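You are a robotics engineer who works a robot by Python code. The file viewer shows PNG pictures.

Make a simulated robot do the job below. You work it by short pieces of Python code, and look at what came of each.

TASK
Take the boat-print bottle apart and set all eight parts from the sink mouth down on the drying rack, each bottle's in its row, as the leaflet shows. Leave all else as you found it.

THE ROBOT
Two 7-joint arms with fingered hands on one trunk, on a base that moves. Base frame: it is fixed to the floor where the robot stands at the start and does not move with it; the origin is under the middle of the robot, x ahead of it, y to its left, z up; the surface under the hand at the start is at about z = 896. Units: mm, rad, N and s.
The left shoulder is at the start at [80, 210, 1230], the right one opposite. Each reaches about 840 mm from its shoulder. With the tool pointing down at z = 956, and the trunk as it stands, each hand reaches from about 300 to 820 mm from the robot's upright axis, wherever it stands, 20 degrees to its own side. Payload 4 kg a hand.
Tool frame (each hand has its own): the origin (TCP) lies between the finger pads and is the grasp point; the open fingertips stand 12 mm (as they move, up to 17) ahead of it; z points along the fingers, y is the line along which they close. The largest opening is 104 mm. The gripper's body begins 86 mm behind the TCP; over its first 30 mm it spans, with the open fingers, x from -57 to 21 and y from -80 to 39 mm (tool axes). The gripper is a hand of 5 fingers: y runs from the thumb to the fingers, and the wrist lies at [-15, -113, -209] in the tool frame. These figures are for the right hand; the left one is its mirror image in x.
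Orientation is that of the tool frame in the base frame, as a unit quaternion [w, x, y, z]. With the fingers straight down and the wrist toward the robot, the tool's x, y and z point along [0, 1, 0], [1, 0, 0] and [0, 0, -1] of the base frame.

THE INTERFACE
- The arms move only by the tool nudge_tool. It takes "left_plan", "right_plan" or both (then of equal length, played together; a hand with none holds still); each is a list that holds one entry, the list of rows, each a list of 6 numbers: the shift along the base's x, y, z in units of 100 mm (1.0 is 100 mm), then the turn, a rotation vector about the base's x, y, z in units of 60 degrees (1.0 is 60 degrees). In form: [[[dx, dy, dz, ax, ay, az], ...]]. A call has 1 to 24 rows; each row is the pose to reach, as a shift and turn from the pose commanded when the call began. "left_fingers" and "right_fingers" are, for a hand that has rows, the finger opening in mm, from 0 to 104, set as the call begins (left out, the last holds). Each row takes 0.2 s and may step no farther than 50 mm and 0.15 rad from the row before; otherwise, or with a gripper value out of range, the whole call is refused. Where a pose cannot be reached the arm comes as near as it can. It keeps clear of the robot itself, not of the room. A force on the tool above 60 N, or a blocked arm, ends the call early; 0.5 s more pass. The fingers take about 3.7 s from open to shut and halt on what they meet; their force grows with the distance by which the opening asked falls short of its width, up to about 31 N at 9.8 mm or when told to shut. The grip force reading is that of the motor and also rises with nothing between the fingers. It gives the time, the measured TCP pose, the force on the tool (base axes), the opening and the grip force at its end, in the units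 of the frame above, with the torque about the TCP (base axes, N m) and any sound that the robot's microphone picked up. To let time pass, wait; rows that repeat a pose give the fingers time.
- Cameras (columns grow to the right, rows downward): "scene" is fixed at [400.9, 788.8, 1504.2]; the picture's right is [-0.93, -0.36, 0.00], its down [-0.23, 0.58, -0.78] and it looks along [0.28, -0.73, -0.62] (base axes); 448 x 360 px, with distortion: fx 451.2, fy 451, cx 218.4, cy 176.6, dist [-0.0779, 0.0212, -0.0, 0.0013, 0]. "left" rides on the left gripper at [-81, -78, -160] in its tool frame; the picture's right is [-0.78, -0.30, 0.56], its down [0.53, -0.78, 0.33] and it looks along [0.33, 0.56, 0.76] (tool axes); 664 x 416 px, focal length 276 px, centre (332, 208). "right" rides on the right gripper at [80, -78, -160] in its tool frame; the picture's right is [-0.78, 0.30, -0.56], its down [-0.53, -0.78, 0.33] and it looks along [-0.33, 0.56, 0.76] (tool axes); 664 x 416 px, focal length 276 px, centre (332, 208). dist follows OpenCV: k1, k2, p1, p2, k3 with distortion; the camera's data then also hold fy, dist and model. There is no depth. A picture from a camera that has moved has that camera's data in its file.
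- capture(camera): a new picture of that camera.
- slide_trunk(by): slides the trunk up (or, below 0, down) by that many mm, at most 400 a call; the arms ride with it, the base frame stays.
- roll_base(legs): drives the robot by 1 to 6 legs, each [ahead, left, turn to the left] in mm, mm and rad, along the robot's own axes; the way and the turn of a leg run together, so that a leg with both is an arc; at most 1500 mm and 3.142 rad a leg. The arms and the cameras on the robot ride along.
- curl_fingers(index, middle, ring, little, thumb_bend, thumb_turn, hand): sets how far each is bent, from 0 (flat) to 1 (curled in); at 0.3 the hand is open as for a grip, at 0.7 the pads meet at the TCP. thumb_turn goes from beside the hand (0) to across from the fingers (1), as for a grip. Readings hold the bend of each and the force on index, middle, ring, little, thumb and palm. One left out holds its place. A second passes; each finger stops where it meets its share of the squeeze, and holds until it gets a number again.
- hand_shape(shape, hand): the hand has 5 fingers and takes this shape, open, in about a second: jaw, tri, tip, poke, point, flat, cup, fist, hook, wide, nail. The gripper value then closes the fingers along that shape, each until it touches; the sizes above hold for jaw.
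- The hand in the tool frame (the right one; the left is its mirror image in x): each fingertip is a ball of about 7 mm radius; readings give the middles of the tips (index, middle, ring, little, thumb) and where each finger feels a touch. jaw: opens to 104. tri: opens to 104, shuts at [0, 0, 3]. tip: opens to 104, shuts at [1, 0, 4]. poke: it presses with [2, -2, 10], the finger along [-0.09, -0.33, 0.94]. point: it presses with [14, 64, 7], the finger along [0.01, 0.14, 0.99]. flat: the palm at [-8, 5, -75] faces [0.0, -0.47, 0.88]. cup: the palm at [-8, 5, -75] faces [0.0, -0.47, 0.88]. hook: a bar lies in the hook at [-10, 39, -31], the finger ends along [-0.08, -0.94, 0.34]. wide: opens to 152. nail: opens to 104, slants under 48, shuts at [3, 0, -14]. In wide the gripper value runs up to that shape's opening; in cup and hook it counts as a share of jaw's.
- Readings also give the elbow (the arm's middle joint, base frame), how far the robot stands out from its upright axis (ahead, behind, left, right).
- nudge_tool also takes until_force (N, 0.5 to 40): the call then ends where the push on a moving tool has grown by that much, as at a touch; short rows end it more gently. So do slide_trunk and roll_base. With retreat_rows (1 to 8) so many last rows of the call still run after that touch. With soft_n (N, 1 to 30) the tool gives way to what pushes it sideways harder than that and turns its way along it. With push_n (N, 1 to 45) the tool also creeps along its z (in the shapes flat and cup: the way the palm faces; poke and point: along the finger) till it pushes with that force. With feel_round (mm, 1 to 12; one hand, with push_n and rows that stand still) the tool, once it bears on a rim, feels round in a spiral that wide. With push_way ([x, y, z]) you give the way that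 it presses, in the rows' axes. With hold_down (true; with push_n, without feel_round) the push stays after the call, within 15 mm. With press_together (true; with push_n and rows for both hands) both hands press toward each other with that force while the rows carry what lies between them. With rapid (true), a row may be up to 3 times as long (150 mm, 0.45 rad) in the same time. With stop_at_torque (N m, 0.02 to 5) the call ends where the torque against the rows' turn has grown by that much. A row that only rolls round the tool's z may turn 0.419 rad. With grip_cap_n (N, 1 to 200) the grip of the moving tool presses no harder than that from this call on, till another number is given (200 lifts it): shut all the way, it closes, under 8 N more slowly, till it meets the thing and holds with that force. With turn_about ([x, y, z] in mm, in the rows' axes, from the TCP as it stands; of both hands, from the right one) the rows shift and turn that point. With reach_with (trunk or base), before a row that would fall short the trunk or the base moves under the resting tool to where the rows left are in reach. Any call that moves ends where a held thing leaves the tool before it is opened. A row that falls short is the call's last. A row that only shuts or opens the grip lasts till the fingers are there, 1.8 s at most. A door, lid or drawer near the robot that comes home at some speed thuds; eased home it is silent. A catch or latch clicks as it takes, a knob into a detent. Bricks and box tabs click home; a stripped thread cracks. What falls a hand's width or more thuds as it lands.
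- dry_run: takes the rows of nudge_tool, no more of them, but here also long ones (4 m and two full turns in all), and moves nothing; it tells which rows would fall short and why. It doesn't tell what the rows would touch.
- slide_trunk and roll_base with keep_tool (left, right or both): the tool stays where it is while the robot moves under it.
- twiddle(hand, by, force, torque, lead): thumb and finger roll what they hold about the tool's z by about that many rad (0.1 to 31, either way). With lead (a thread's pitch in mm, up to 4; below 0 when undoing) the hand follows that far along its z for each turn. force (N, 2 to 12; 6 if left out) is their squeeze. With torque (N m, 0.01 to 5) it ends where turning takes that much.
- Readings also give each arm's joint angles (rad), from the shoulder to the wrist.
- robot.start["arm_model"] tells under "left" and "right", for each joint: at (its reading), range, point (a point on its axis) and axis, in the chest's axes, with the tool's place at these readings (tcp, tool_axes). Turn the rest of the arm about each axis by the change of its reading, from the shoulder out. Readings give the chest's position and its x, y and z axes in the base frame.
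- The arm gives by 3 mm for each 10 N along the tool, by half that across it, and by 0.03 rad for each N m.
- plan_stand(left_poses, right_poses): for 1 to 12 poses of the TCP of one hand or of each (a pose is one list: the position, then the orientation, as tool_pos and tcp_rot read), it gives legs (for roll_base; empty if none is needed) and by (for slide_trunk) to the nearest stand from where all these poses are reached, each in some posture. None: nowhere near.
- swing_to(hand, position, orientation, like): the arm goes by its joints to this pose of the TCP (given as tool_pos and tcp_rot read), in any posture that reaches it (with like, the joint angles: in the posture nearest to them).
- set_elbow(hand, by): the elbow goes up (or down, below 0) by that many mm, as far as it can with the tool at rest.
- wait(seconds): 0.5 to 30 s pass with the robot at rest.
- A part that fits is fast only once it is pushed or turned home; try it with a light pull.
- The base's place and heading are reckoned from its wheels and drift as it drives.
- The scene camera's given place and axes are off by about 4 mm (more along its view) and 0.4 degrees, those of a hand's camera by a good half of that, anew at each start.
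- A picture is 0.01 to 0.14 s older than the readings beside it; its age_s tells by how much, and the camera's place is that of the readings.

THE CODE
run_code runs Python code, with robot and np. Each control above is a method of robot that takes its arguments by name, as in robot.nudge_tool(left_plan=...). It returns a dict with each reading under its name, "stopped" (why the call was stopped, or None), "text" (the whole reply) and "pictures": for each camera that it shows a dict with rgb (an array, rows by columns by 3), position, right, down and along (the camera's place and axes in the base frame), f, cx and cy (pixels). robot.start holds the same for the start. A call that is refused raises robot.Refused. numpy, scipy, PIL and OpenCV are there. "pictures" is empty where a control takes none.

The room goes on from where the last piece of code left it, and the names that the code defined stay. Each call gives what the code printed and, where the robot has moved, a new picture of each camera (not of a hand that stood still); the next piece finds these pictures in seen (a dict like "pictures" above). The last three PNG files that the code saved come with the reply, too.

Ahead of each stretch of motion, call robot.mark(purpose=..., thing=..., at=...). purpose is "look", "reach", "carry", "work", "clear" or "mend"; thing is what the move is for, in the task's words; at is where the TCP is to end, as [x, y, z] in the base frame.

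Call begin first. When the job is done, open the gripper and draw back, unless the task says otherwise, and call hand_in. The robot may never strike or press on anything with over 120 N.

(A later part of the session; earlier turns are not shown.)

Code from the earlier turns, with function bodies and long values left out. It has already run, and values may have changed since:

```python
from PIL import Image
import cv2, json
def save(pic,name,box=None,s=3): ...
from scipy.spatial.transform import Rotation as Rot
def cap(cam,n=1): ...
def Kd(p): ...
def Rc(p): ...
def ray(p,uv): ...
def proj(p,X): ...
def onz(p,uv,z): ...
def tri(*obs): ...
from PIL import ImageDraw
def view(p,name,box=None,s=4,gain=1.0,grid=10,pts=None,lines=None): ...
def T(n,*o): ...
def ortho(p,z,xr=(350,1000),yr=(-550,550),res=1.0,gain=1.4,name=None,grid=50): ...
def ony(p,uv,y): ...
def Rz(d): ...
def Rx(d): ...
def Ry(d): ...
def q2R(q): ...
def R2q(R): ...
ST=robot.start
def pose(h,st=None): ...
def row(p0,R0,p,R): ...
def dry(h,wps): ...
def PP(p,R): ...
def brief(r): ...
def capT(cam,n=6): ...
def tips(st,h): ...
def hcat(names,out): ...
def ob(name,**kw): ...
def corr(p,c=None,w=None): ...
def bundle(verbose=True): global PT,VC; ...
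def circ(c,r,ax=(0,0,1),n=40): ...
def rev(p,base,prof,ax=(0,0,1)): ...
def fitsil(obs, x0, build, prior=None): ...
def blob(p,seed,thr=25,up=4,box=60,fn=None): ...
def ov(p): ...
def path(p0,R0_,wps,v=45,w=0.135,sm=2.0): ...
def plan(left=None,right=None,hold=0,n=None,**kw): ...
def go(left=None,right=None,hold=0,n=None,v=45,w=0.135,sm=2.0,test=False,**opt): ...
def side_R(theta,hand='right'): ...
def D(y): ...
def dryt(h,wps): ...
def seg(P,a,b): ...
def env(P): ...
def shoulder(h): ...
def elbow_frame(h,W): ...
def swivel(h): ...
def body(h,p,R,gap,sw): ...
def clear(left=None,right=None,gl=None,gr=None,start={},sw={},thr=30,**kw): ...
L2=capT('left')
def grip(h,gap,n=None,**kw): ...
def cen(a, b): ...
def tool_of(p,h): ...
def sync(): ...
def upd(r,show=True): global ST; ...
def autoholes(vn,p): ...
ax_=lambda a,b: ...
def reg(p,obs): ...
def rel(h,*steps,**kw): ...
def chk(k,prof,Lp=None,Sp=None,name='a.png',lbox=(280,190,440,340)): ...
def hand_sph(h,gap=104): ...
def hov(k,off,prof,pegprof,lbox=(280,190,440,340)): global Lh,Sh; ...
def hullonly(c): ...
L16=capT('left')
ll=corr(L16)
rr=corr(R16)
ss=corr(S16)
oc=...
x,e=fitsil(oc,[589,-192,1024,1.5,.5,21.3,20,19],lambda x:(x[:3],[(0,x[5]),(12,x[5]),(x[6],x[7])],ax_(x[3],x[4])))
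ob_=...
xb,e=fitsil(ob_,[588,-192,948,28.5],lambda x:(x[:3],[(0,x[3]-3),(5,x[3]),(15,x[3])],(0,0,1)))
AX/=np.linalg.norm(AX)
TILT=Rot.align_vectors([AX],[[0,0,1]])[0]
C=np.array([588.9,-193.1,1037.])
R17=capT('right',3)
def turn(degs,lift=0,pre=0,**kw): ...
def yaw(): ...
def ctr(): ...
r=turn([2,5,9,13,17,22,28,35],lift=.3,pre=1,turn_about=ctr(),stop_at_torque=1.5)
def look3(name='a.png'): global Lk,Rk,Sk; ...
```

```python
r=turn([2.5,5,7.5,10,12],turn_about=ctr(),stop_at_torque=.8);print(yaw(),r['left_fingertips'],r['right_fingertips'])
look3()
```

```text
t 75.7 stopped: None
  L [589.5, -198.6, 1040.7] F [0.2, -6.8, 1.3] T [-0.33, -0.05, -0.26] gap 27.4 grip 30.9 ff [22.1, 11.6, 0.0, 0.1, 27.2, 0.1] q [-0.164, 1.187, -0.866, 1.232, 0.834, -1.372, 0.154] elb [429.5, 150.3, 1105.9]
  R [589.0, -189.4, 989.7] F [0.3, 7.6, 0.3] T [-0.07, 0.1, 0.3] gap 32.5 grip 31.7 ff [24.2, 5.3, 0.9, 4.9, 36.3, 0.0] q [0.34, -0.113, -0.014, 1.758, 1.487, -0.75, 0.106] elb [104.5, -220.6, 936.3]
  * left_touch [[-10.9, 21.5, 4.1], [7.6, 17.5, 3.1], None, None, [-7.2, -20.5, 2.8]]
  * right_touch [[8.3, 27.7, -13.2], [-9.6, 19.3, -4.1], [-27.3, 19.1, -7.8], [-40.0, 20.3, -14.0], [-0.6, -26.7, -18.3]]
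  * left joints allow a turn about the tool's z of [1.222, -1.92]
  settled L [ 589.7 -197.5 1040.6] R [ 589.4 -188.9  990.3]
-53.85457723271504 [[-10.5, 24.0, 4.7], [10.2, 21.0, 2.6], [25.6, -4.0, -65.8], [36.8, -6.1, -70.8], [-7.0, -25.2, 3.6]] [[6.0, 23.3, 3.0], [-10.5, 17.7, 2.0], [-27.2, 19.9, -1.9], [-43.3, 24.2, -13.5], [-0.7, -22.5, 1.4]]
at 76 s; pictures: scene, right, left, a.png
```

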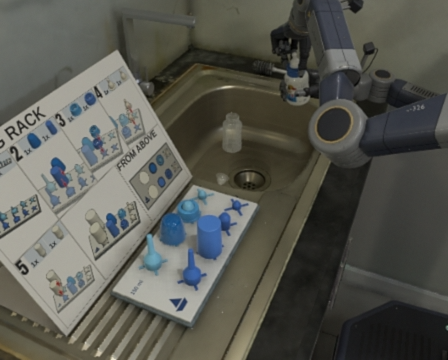

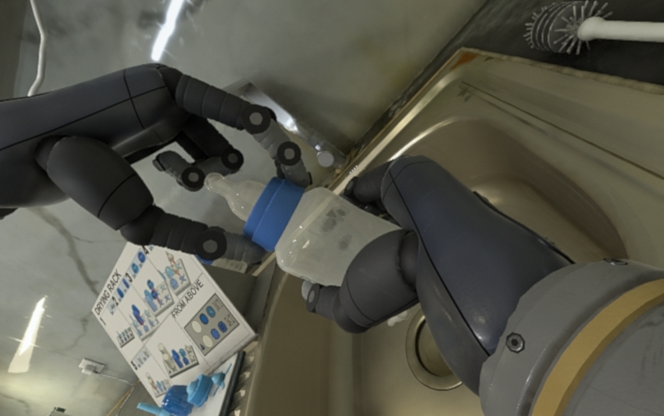

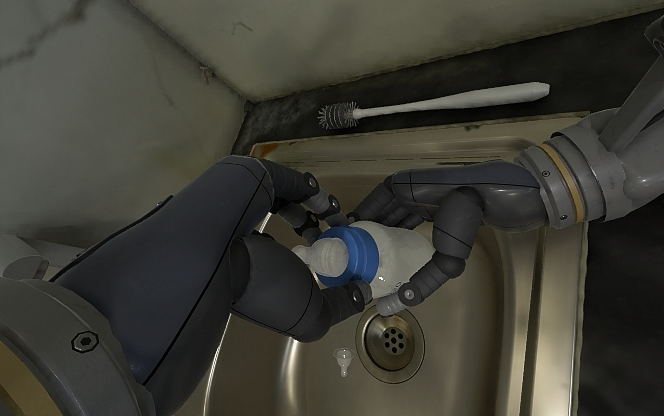

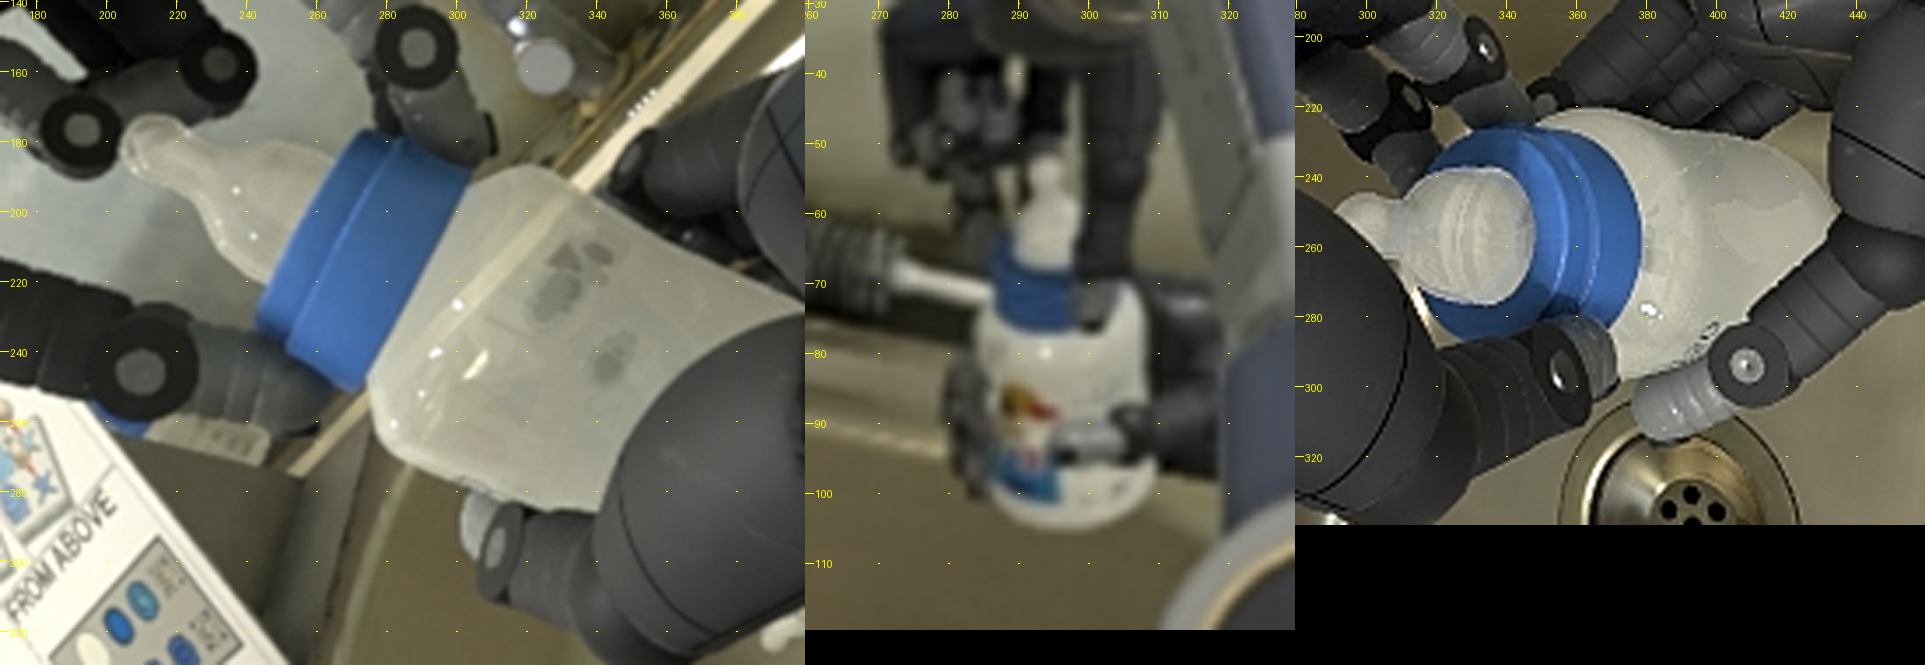

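```python
print(ST['right_bend'],ST['left_bend'])
robot.mark(purpose='mend',thing='body of the boat-print bottle, deeper grip',at=[610,-155,988])
r=grip('right',78,n=1);print(r['left_fingertips'],r['right_fingertips'],r['right_bend'])
look3()
view(L2,'e.png',(305,105,375,175),12,1.6)
```

```text
[0.59, 0.63, 0.61, 0.59, 0.56, 1.0] [0.56, 0.6, 1.0, 1.0, 0.56, 0.97]
t 78.0 stopped: None
  L [589.0, -193.5, 1038.5] F [-0.4, 0.1, 0.1] T [0.03, 0.02, 0.03] gap 30.3 grip 21.7 ff [13.4, 12.1, 0.1, 0.0, 21.7, 0.0] q [-0.166, 1.19, -0.869, 1.227, 0.827, -1.389, 0.161] elb [429.3, 150.5, 1105.2]
  R [589.4, -186.4, 990.1] F [-0.4, -0.5, 0.5] T [0.0, 0.02, 0.04] gap 77.7 grip 0.2 ff [0.0, 0.0, 0.0, 0.0, 0.0, 0.0] q [0.337, -0.112, -0.014, 1.758, 1.478, -0.761, 0.117] elb [107.1, -222.5, 935.1]
  * left_mean force [-0.89, -1.24, 0.74]
  * left_touch [[-7.5, 19.8, 4.9], [8.2, 18.6, 3.1], None, None, [-0.2, -21.8, 2.9]]
  * right_mean force [0.6, 1.22, -0.74]
  * right joints allow a turn about the tool's z of [2.793, -2.967]
  settled L [ 591.7 -193.6 1038. ] R [ 590.3 -185.7  989.5]
[[-8.9, 23.4, 3.8], [9.4, 22.5, 2.7], [25.6, -4.0, -65.8], [37.3, -5.1, -71.2], [-0.5, -26.0, 3.0]] [[6.4, 46.2, 4.0], [-10.5, 47.5, 3.6], [-27.8, 46.2, 0.4], [-41.8, 47.4, -14.3], [0.0, -47.4, 2.9]] [0.4, 0.4, 0.4, 0.4, 0.41, 0.99]
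at 78 s; pictures: scene, right, left, a.png, e.png
```

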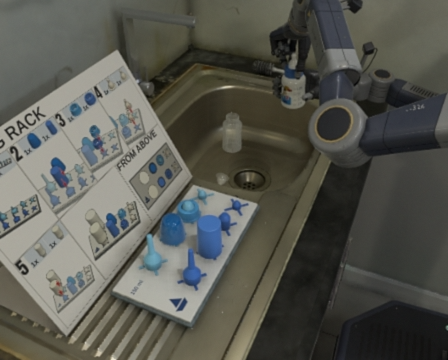

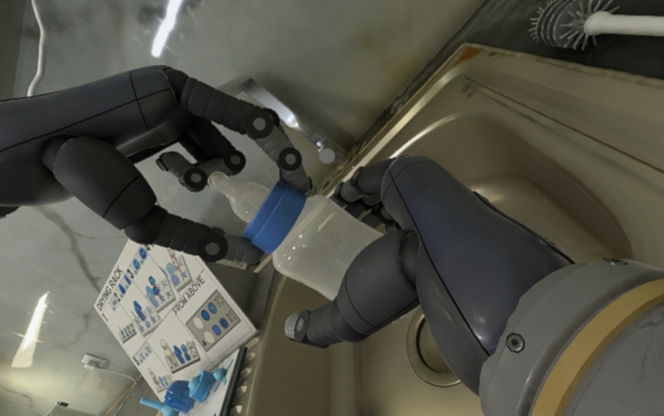

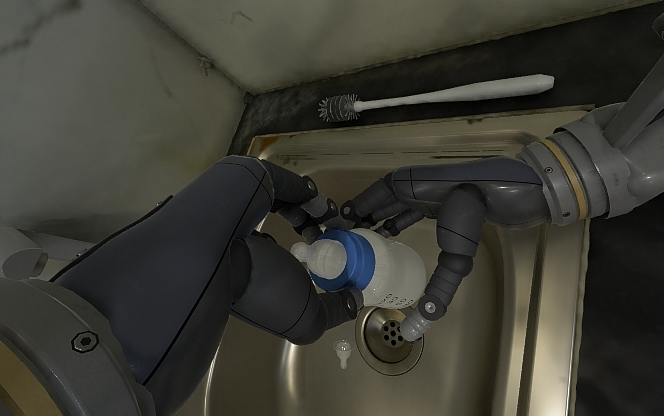

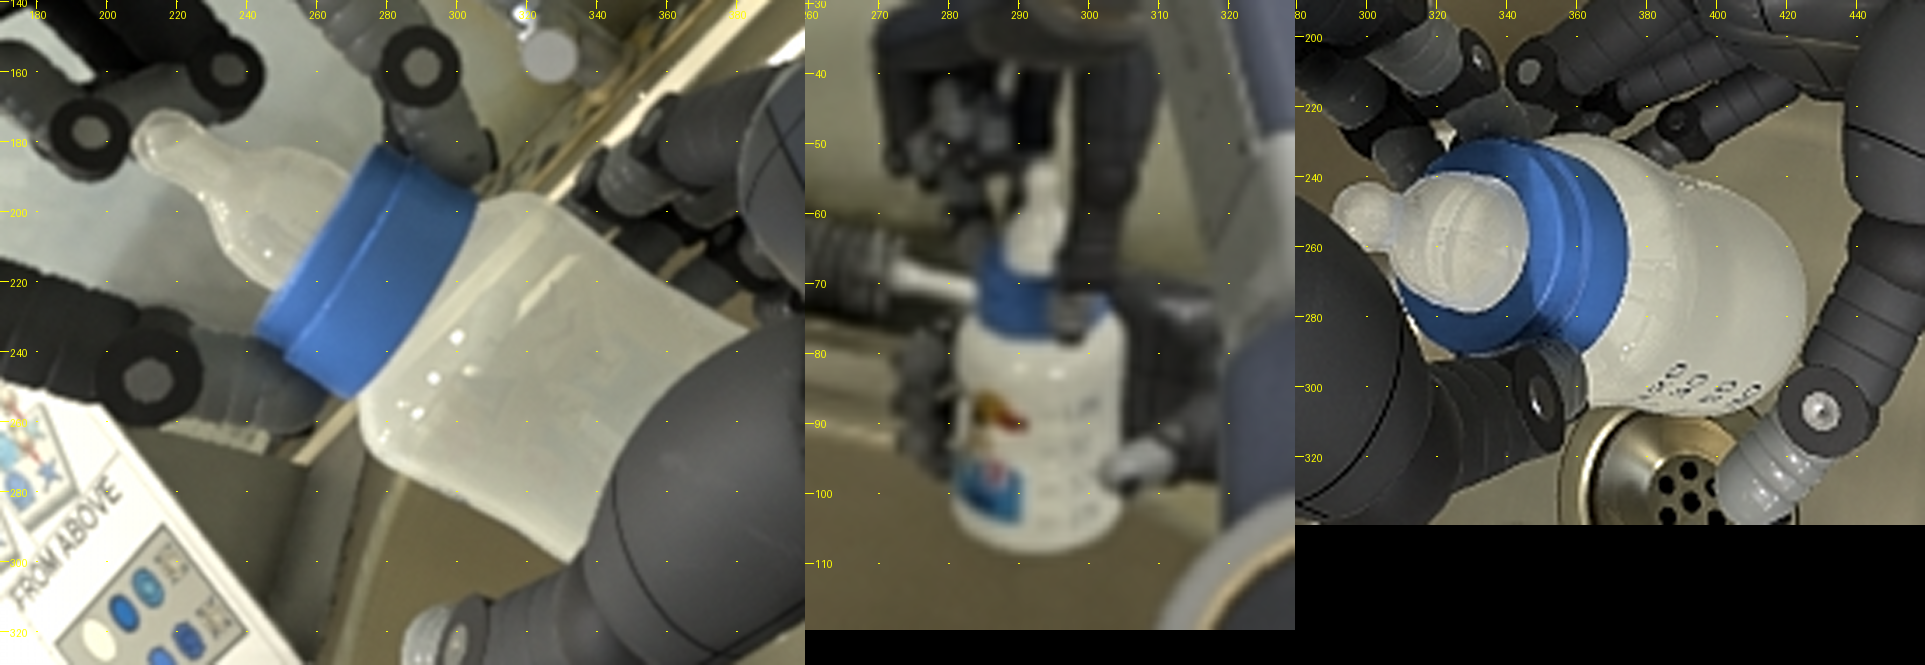

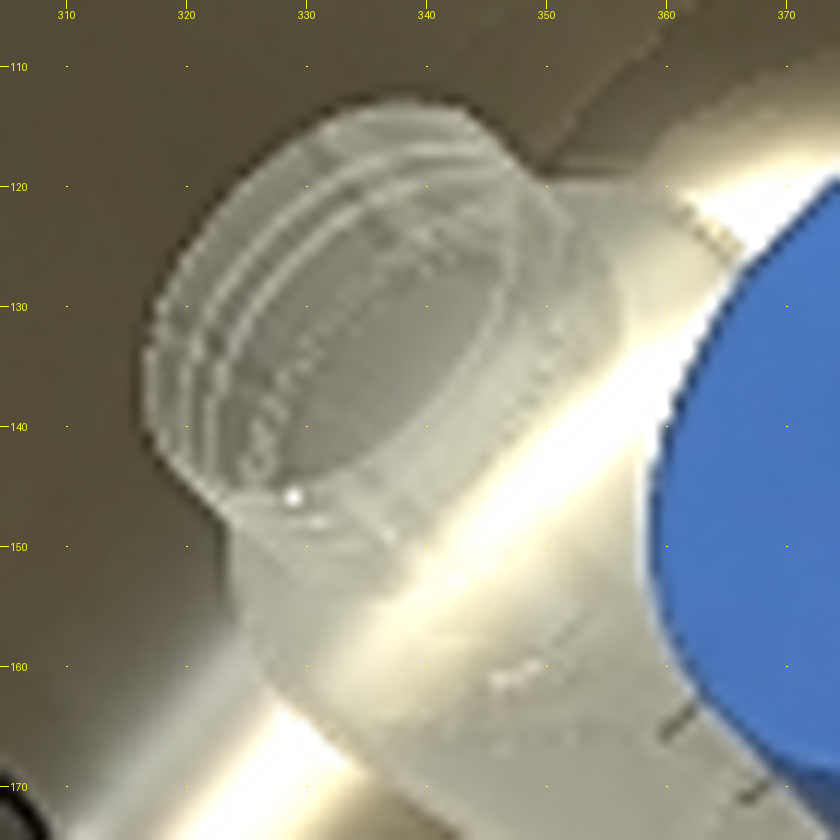

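```python
print(ST['robot x, y, heading'],ST['chest position'],pose('right')[1].as_matrix().round(3).tolist())
ll,rr,ss=corr(Lk),corr(Rk),corr(Sk)
oc=[(rr,[(278,181),(305.5,197),(269,253.5),(242,232)]),(ll,[(374.5,262),(371,243),(360,232),(369,280),(345,229)]),(ss,[(283.6,72),(303,74),(292,78.3)])]
ob_=[(ll,[(425.3,278),(421,259),(410,246),(420,296),(405,306.5)]),(ss,[(280.6,102),(305,102),(292,108.4),(285,106.7),(301,106.6)]),(rr,[(332,299.5),(383,234)])]
x,e=fitsil(oc,[589,-192,1026],lambda x:(x[:3],[(0,21.2),(12,21.2),(19.5,19.5)],(0,0,1)));print(x,e)
xb,e=fitsil(ob_,[588,-192,948,28.5],lambda x:(x[:3],[(0,x[3]-3),(5,x[3]),(25,x[3])],(0,0,1)));print(xb,e)
print('tip',tri((rr,(215.5,180)),(ll,(299,251.5)),(ss,(293.2,54.7))))
view(ll,'a.png',(330,140,560,360),5,1.7,pts=list(proj(ll,tips(ST,'right'))),lines=[[tuple(q) for q in proj(ll,circ(pose('right')[0]+pose('right')[1].apply([h,-3,-45]),28))] for h in(20,0)])
```

```text
[78.4, -31.1, -0.001] [79.0, -30.3, 1231.2] [[0.008, 0.882, 0.472], [0.004, -0.472, 0.882], [1.0, -0.005, -0.008]]
[ 587.7 -194.  1026.7] 1.2837306415830816
[ 583.  -197.6  946.6   28.2] 0.7154893851578452
tip (array([ 591.2, -191.2, 1076. ]), array([0.8, 1. , 0.9]))
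at 78 s; pictures: a.png
```

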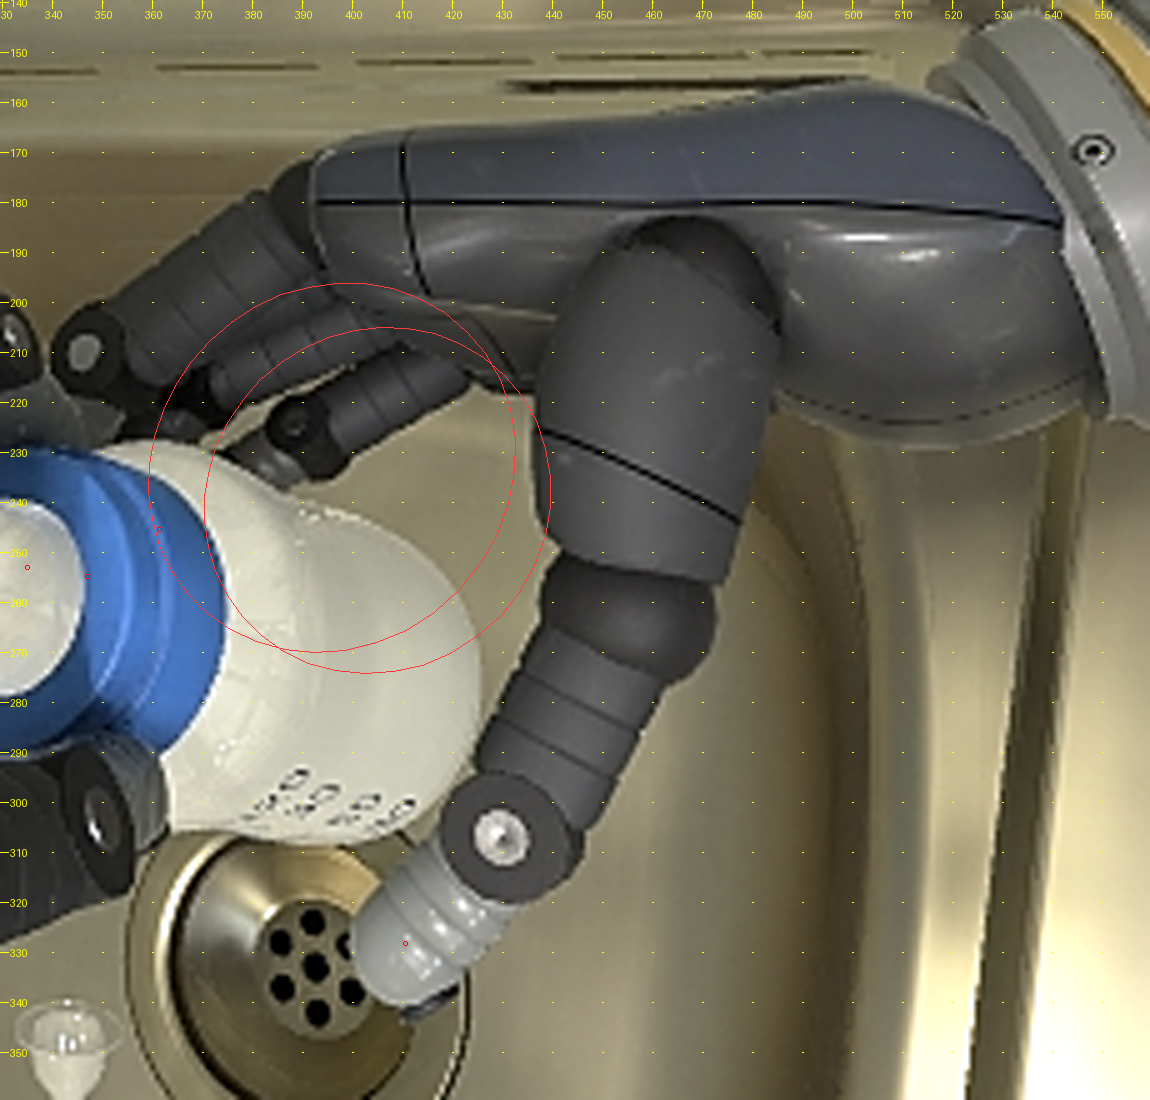

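```python
def intool(c,uv,xt,st=None):
    p,R=pose('right',st);X=onz(c,uv,p[2]+xt);return R.inv().apply(X-p)[1:]
for n,uv,xt in(('MCP',(388,184),12),('PIP',(346.3,210),16),('prox inner',(372,214),8),('palm edge',(418,200),15),('palm edge2',(440,202),15),('th MCP',(454,262),8),('th IP',(429.5,306.7),11),('meta inner',(436,225),5),('meta inner2',(439,247),4),('prox inner',(425,288),1),('CMC',(462,195),8)):
    print(n,intool(ll,uv,xt))
def toolortho(c,xt,name,st=None):
    p,R=pose('right',st);zs=np.arange(30,-130,-.2);ys=np.arange(-90,80,.2);Y,Z=np.meshgrid(ys,zs)
    Pn=p+R.apply(np.stack([np.full_like(Y,xt),Y,Z],-1).reshape(-1,3));Xc=(Pn-c['position'])@Rc(c).T
    u=(c['f']*Xc[:,0]/Xc[:,2]+c['cx']).reshape(Y.shape);v=(c['f']*Xc[:,1]/Xc[:,2]+c['cy']).reshape(Y.shape)
    im=cv2.remap(np.clip(c['rgb']*1.7,0,255).astype(np.float32),u.astype(np.float32),v.astype(np.float32),cv2.INTER_CUBIC)
    I=Image.fromarray(np.clip(im,0,255).astype(np.uint8));Dw=ImageDraw.Draw(I)
    for y in range(-80,80,20):
        Dw.text(((y+90)*5,2),str(y),fill='yellow')
        for z in range(20,-130,-20): Dw.ellipse([(y+90)*5-1,(30-z)*5-1,(y+90)*5+1,(30-z)*5+1],fill='red');Dw.text((2,(30-z)*5),str(z),fill='yellow')
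    I.save(name)
toolortho(ll,8,'b.png');toolortho(corr(L16),8,'c.png',L16['st']);hcat(['b.png','c.png'],'a.png')
```

```text
MCP [ 30.5 -74.4]
PIP [ 46.5 -36.5]
prox inner [ 28.3 -46.5]
palm edge [ -1.2 -74.9]
palm edge2 [-15.8 -81.5]
th MCP [-45.6 -52.1]
th IP [-51.1 -18.8]
meta inner [-19.7 -67.2]
meta inner2 [-30.6 -55. ]
prox inner [-39.1 -25.5]
CMC [-22.8 -94.7]
at 78 s; pictures: a.png
```

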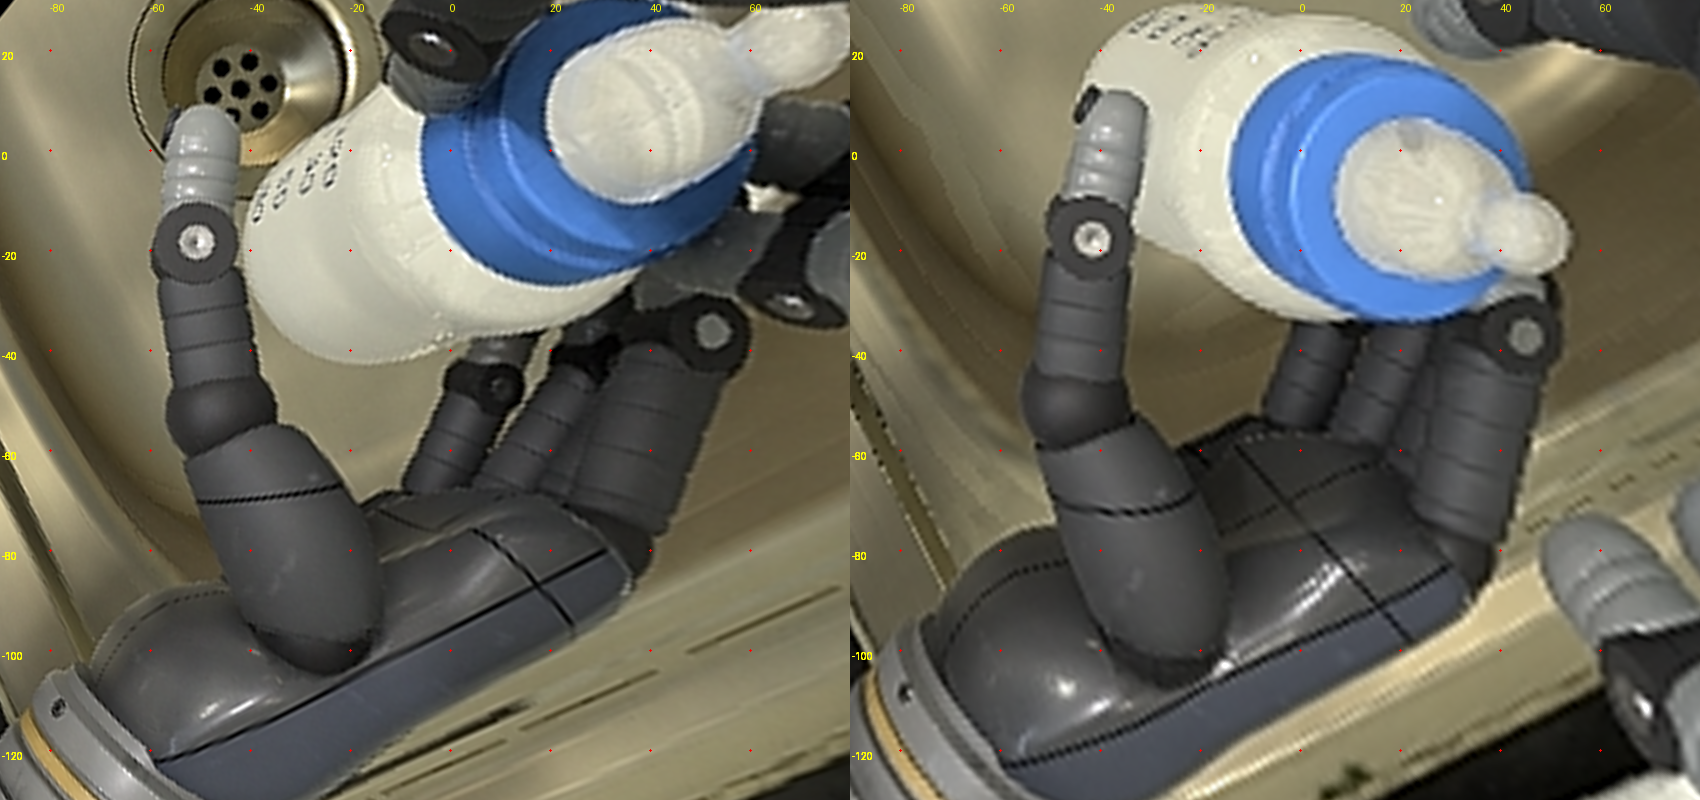

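```python
pl,Rl=pose('left')
axb=np.array([591.2-583,-191.2+197.6,129.4]);axb/=np.linalg.norm(axb)
BOT_L=(Rl.inv().apply(np.array([588.3,-193.5,1033])-pl),Rl.inv().apply(axb));print(BOT_L)
Rn=Rz(-45)*Rot.align_vectors([[0,0,1]],[axb])[0]*Rl
RC=np.array([578,-205,1033.]) # ring centre
pn=RC-Rn.apply(BOT_L[0])
pr=np.array([RC[0],RC[1],988])-side_R(60).apply([0,-2,-45.5])
print(pn,pr)
go([(pn,Rn)],[(pr,side_R(60),10)],test=True)
r=go([(pn,Rn)],[(pr,side_R(60),10)],right_fingers=86)
Lk=capT('left',3);toolortho(corr(Lk),8,'a.png')
```

```text
(array([-2.5, -2.1,  5.1]), array([ 0.1, -0. , -1. ]))
[ 579.9 -207.4 1038.2] [ 602.5 -166.6  988. ]
8 rows; ['every row is in reach']
t 80.5 stopped: None
  L [577.6, -208.1, 1039.2] F [-0.3, 0.2, 0.2] T [-0.02, -0.02, 0.03] gap 30.4 grip 21.4 ff [13.2, 12.0, 0.1, 0.0, 20.3, 0.0] q [-0.244, 1.276, -0.787, 0.925, 1.23, -1.454, -0.782] elb [433.8, 126.4, 1128.1]
  R [601.2, -174.8, 989.4] F [0.6, 0.1, -1.0] T [0.02, -0.01, -0.01] gap 85.3 grip 0.2 ff [0.0, 0.1, 0.0, 0.1, 0.0, 0.0] q [0.302, -0.119, -0.073, 1.749, 1.499, -0.597, 0.079] elb [102.3, -223.5, 935.3]
  * left_touch [[-7.4, 19.3, 5.0], [8.0, 18.0, 3.8], None, None, [1.1, -22.0, 3.1]]
  * left joints allow a turn about the tool's z of [0.698, -2.793]
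  * right joints allow a turn about the tool's z of [2.793, -2.967]
  settled L [ 578.5 -208.6 1038.7] R [ 604.  -175.4  990.3]
at 81 s; pictures: scene, right, left, a.png
```

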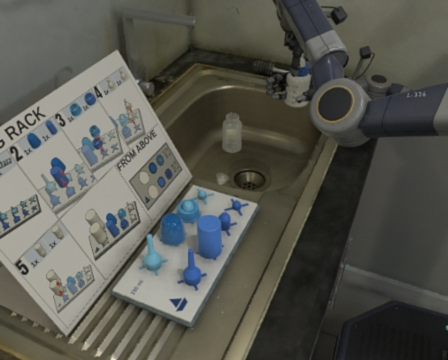

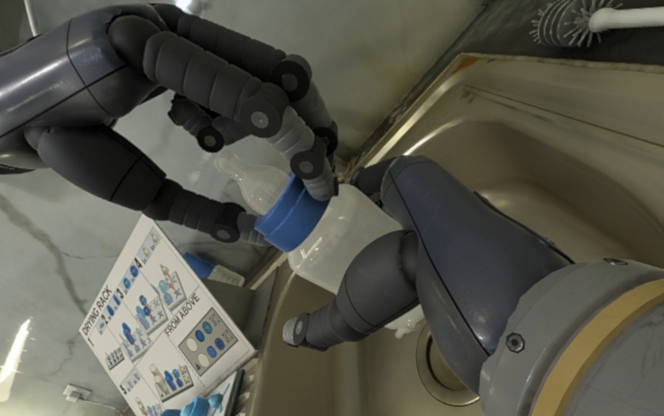

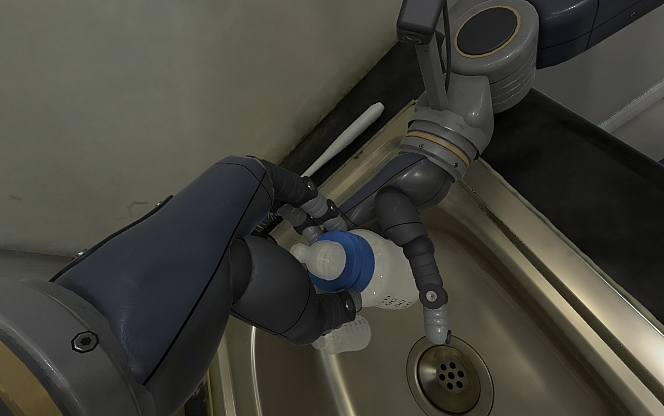

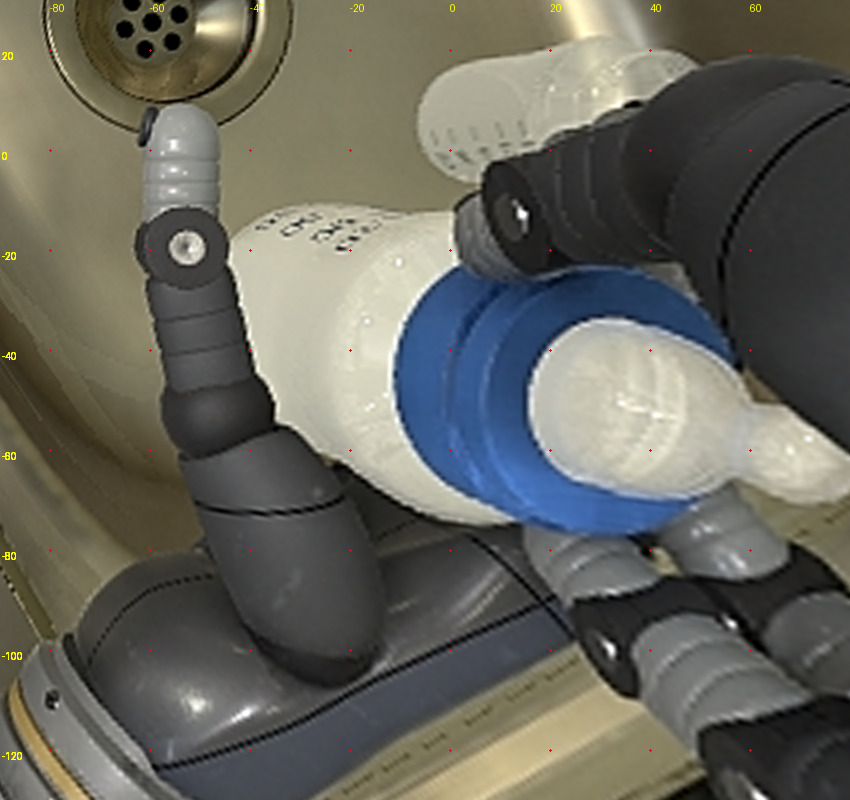

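```python
r=rel('right',([-1.5,7.5,-1],4),sm=1)
r=upd(robot.curl_fingers(index=1,middle=1,ring=1,little=1,thumb_bend=1,thumb_turn=1,hand='right'));print(r['right_bend'],r['right_fingertips'])
Lk=capT('left',3);toolortho(corr(Lk),8,'b.png');Sk=capT('scene',3);view(Sk,'c.png',(260,30,330,120),9,1.5);hcat(['b.png','c.png'],'a.png')
```

```text
t 81.3 stopped: None
  L [577.6, -208.0, 1039.2] F [-0.4, -0.1, -0.2] T [-0.02, -0.02, -0.06] gap 30.7 grip 21.1 ff [13.4, 12.0, 0.0, 0.0, 20.6, 0.1] q [-0.244, 1.276, -0.787, 0.925, 1.23, -1.454, -0.782] elb [436.6, 126.3, 1131.9]
  R [600.9, -169.0, 988.0] F [-0.1, -0.3, 0.0] T [-0.02, 0.0, 0.01] gap 85.3 grip 0.0 ff [0.0, 0.0, 0.1, 0.0, 0.0, 0.0] q [0.291, -0.129, -0.087, 1.754, 1.501, -0.574, 0.073] elb [96.0, -223.6, 935.0]
  * left_touch [[-8.0, 19.0, 4.8], [7.8, 18.2, 2.5], None, None, [0.8, -21.7, 2.4]]
  * right joints allow a turn about the tool's z of [0.0, 0.0]
  settled L [ 578.5 -208.6 1038.6] R [ 602.3 -169.6  988.3]
t 82.8 stopped: None
  L [577.0, -207.7, 1040.2] F [0.2, -0.2, 2.4] T [-0.03, 0.02, -0.06] gap 29.7 grip 30.5 ff [18.1, 14.9, 0.0, 0.0, 28.3, 0.0] q [-0.243, 1.276, -0.785, 0.929, 1.23, -1.454, -0.782] elb [433.7, 123.5, 1128.6]
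  R [600.5, -168.7, 987.6] F [-0.4, 0.2, -0.7] T [0.15, -0.08, 0.07] gap 18.1 grip 51.6 ff [22.3, 10.2, 19.0, 8.4, 42.6, 0.0] q [0.291, -0.131, -0.087, 1.752, 1.51, -0.572, 0.066] elb [100.1, -224.5, 937.0]
  * left_mean force [-0.33, -0.4, 1.16]
  * left_touch [[-7.6, 18.5, 5.3], [9.1, 17.5, 3.2], None, None, [0.2, -21.9, 2.9]]
  * right_mean force [0.25, 0.44, 0.02]
  * right_touch [[11.3, 29.0, -44.9], [-9.9, -0.2, -15.2], [-26.4, 27.1, -48.0], [-40.3, 3.1, -21.8], [1.7, -26.6, -40.0]]
  settled L [ 577.9 -208.4 1039.3] R [ 601.4 -168.4  987.5]
[0.71, 0.77, 0.74, 0.74, 0.67, 1.0] [[6.3, 11.2, -2.6], [-10.2, -1.2, -12.0], [-24.9, 2.4, -10.9], [-41.5, -3.3, -14.5], [0.4, -20.0, 4.0]]
at 83 s; pictures: scene, right, a.png
```

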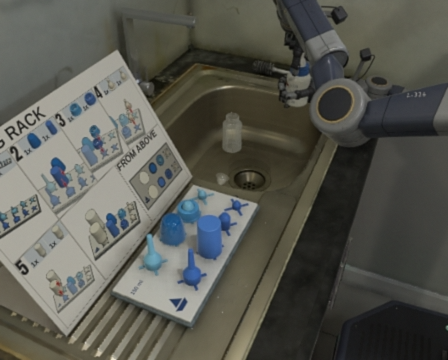

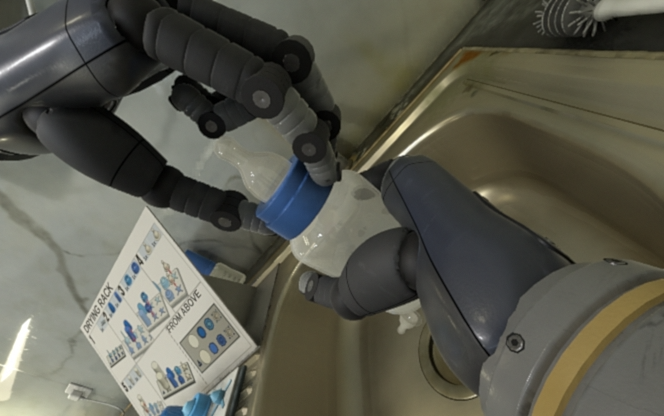

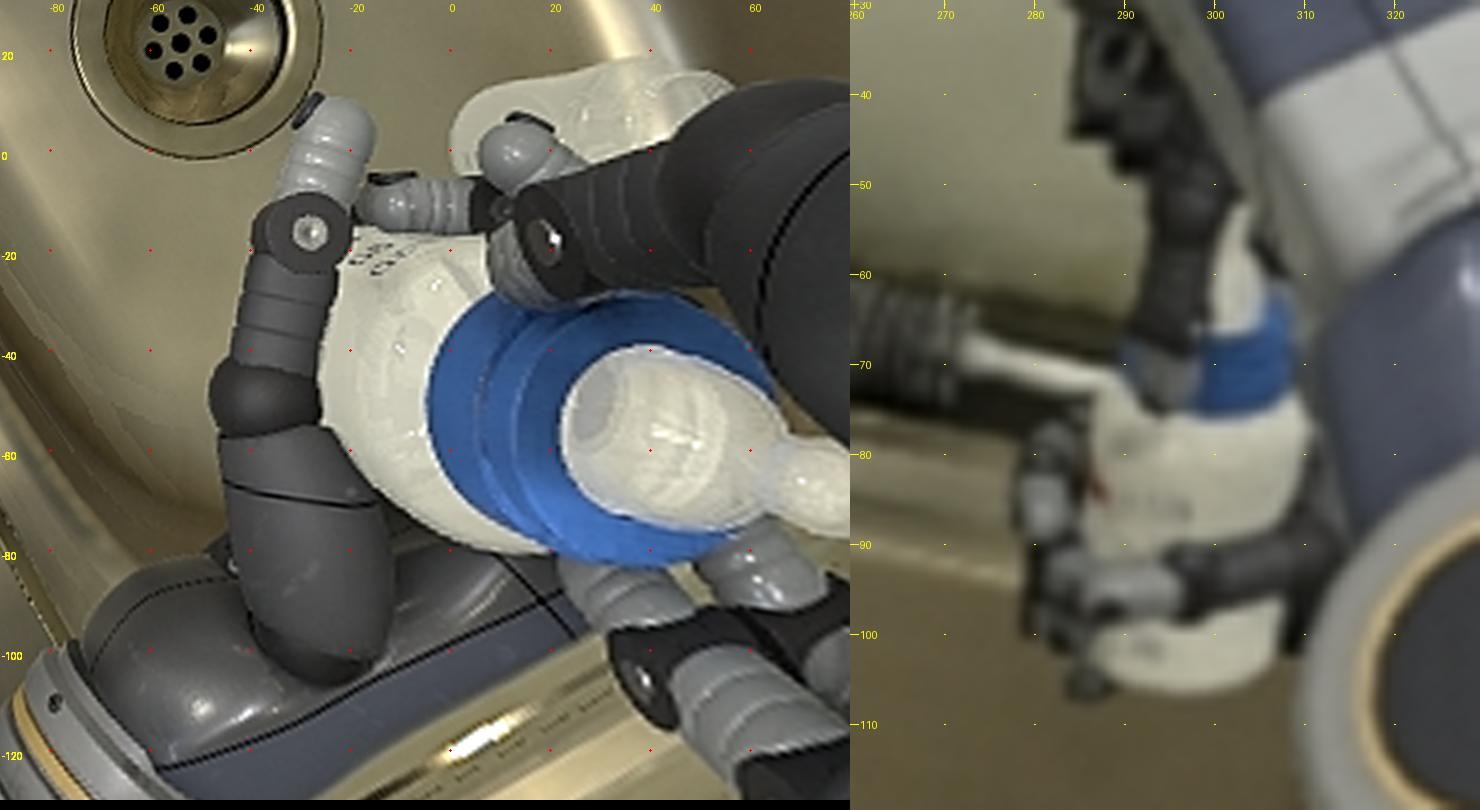

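```python
AX=np.array([0,0,1.]);TILT=Rot.identity();S18=Sk;L18=Lk
robot.mark(purpose='work',thing='screw ring of the boat-print bottle, unscrewed',at=[578,-208,1040])
print(yaw(),ST['left_fingertips'])
r=turn([3,7,11,15,19,23,27,31],lift=.2,turn_about=ctr(),stop_at_torque=1.6);print(yaw(),r['left_fingertips'],r['right_fingertips'])
look3()
```

```text
-98.14138489542454 [[-8.6, 22.7, 3.8], [9.4, 22.5, 2.7], [25.6, -4.0, -65.8], [37.3, -5.1, -71.2], [0.9, -26.9, 2.3]]
t 84.8 stopped: None
  L [575.4, -209.2, 1040.0] F [-3.6, 0.8, 2.2] T [-0.21, -0.01, -0.92] gap 25.4 grip 30.8 ff [21.0, 16.1, 0.0, 0.0, 38.2, 0.0] q [-0.188, 1.206, -0.876, 1.196, 0.935, -1.361, -0.117] elb [429.7, 143.7, 1111.1]
  R [600.4, -167.2, 989.1] F [3.5, -0.4, -0.5] T [0.28, 0.13, 1.06] gap 16.2 grip 65.8 ff [30.9, 14.6, 22.0, 10.7, 54.1, 0.0] q [0.295, -0.115, -0.079, 1.738, 1.508, -0.616, 0.08] elb [105.8, -224.2, 935.2]
  * left_touch [[-8.8, 15.4, 3.8], [7.0, 18.7, 2.2], None, None, [9.3, -23.3, 1.9]]
  * right_touch [[13.4, 27.6, -46.1], [-9.5, -3.0, -17.9], [-32.7, 26.0, -49.9], [-40.1, -4.1, -25.3], [2.2, -28.1, -50.1]]
  * left joints allow a turn about the tool's z of [1.047, -2.269]
  settled L [ 576.5 -207.8 1039.1] R [ 601.  -166.7  989.3]
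-68.81317571312894 [[-10.7, 17.7, 3.4], [7.6, 22.7, 3.1], [25.6, -4.0, -65.8], [37.3, -5.1, -71.2], [12.6, -27.1, 1.8]] [[8.0, 2.7, -10.0], [-9.3, -4.4, -13.6], [-27.1, -0.5, -13.9], [-42.2, -10.3, -19.0], [-5.1, -22.4, 4.7]]
at 85 s; pictures: scene, left, a.png
```

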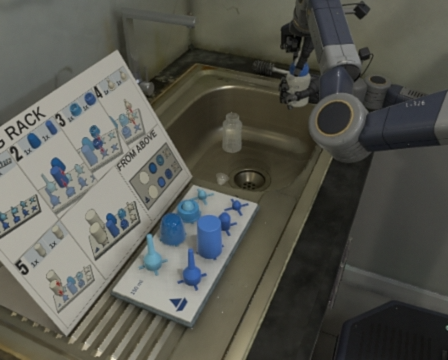

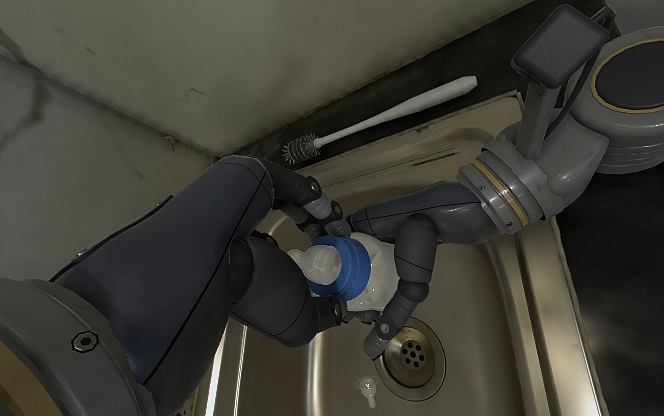

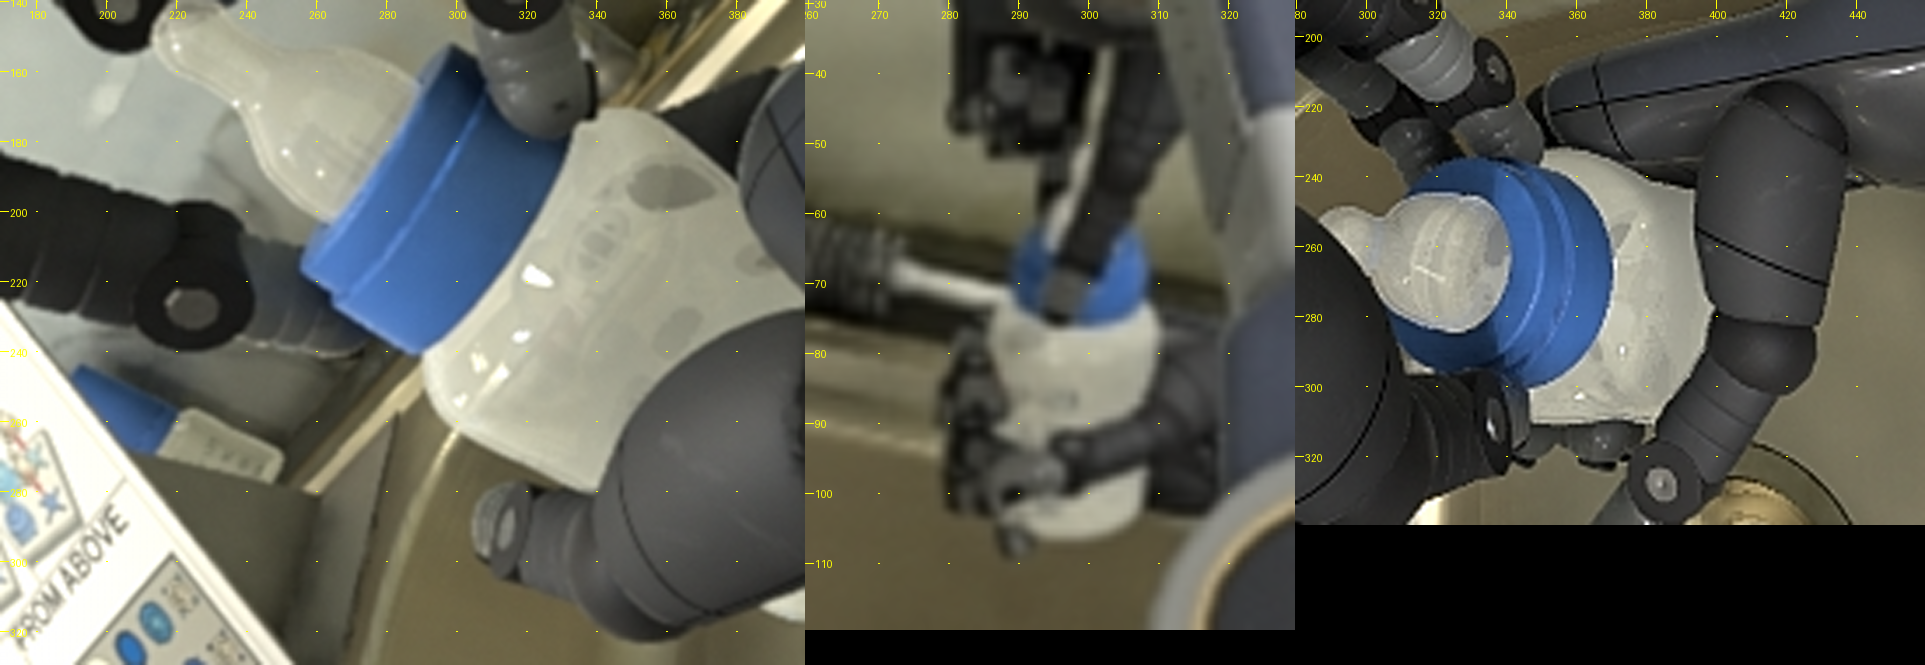

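```python
r=turn([2.5,5,7.5,10],turn_about=ctr(),stop_at_torque=.7);print(yaw(),r['left_fingertips'],r['right_fingertips'])
look3()
```

```text
t 86.0 stopped: None
  L [576.3, -208.5, 1038.7] F [-5.2, 0.3, 1.8] T [-0.1, 0.02, -0.9] gap 25.1 grip 31.1 ff [23.0, 13.3, 0.1, 0.0, 32.0, 0.0] q [-0.204, 1.201, -0.897, 1.237, 0.813, -1.388, 0.103] elb [425.8, 142.0, 1113.7]
  R [600.8, -166.6, 986.4] F [5.4, 0.9, 0.1] T [0.19, 0.2, 1.12] gap 16.3 grip 66.9 ff [31.8, 14.8, 22.3, 11.0, 54.4, 0.1] q [0.295, -0.112, -0.075, 1.737, 1.503, -0.627, 0.086] elb [104.2, -225.2, 935.6]
  * left_touch [[-8.6, 15.7, 2.8], [8.4, 18.8, 3.5], None, None, [8.0, -22.4, 2.4]]
  * right_touch [[14.1, 28.7, -44.8], [-10.5, -3.4, -17.2], [-32.7, 26.7, -51.8], [-39.7, -4.6, -24.4], [1.3, -29.1, -49.2]]
  * left joints allow a turn about the tool's z of [1.222, -2.094]
  settled L [ 577.8 -208.5 1039.9] R [ 601.6 -166.6  987. ]
-58.63134764959692 [[-10.7, 17.7, 3.4], [9.0, 23.2, 2.1], [25.6, -4.0, -65.8], [37.3, -5.1, -71.2], [8.6, -26.8, 1.6]] [[8.0, 2.7, -10.0], [-9.8, -4.7, -13.5], [-27.1, -0.5, -13.9], [-41.2, -10.3, -18.8], [-5.1, -22.4, 4.7]]
at 86 s; pictures: scene, left, a.png
```

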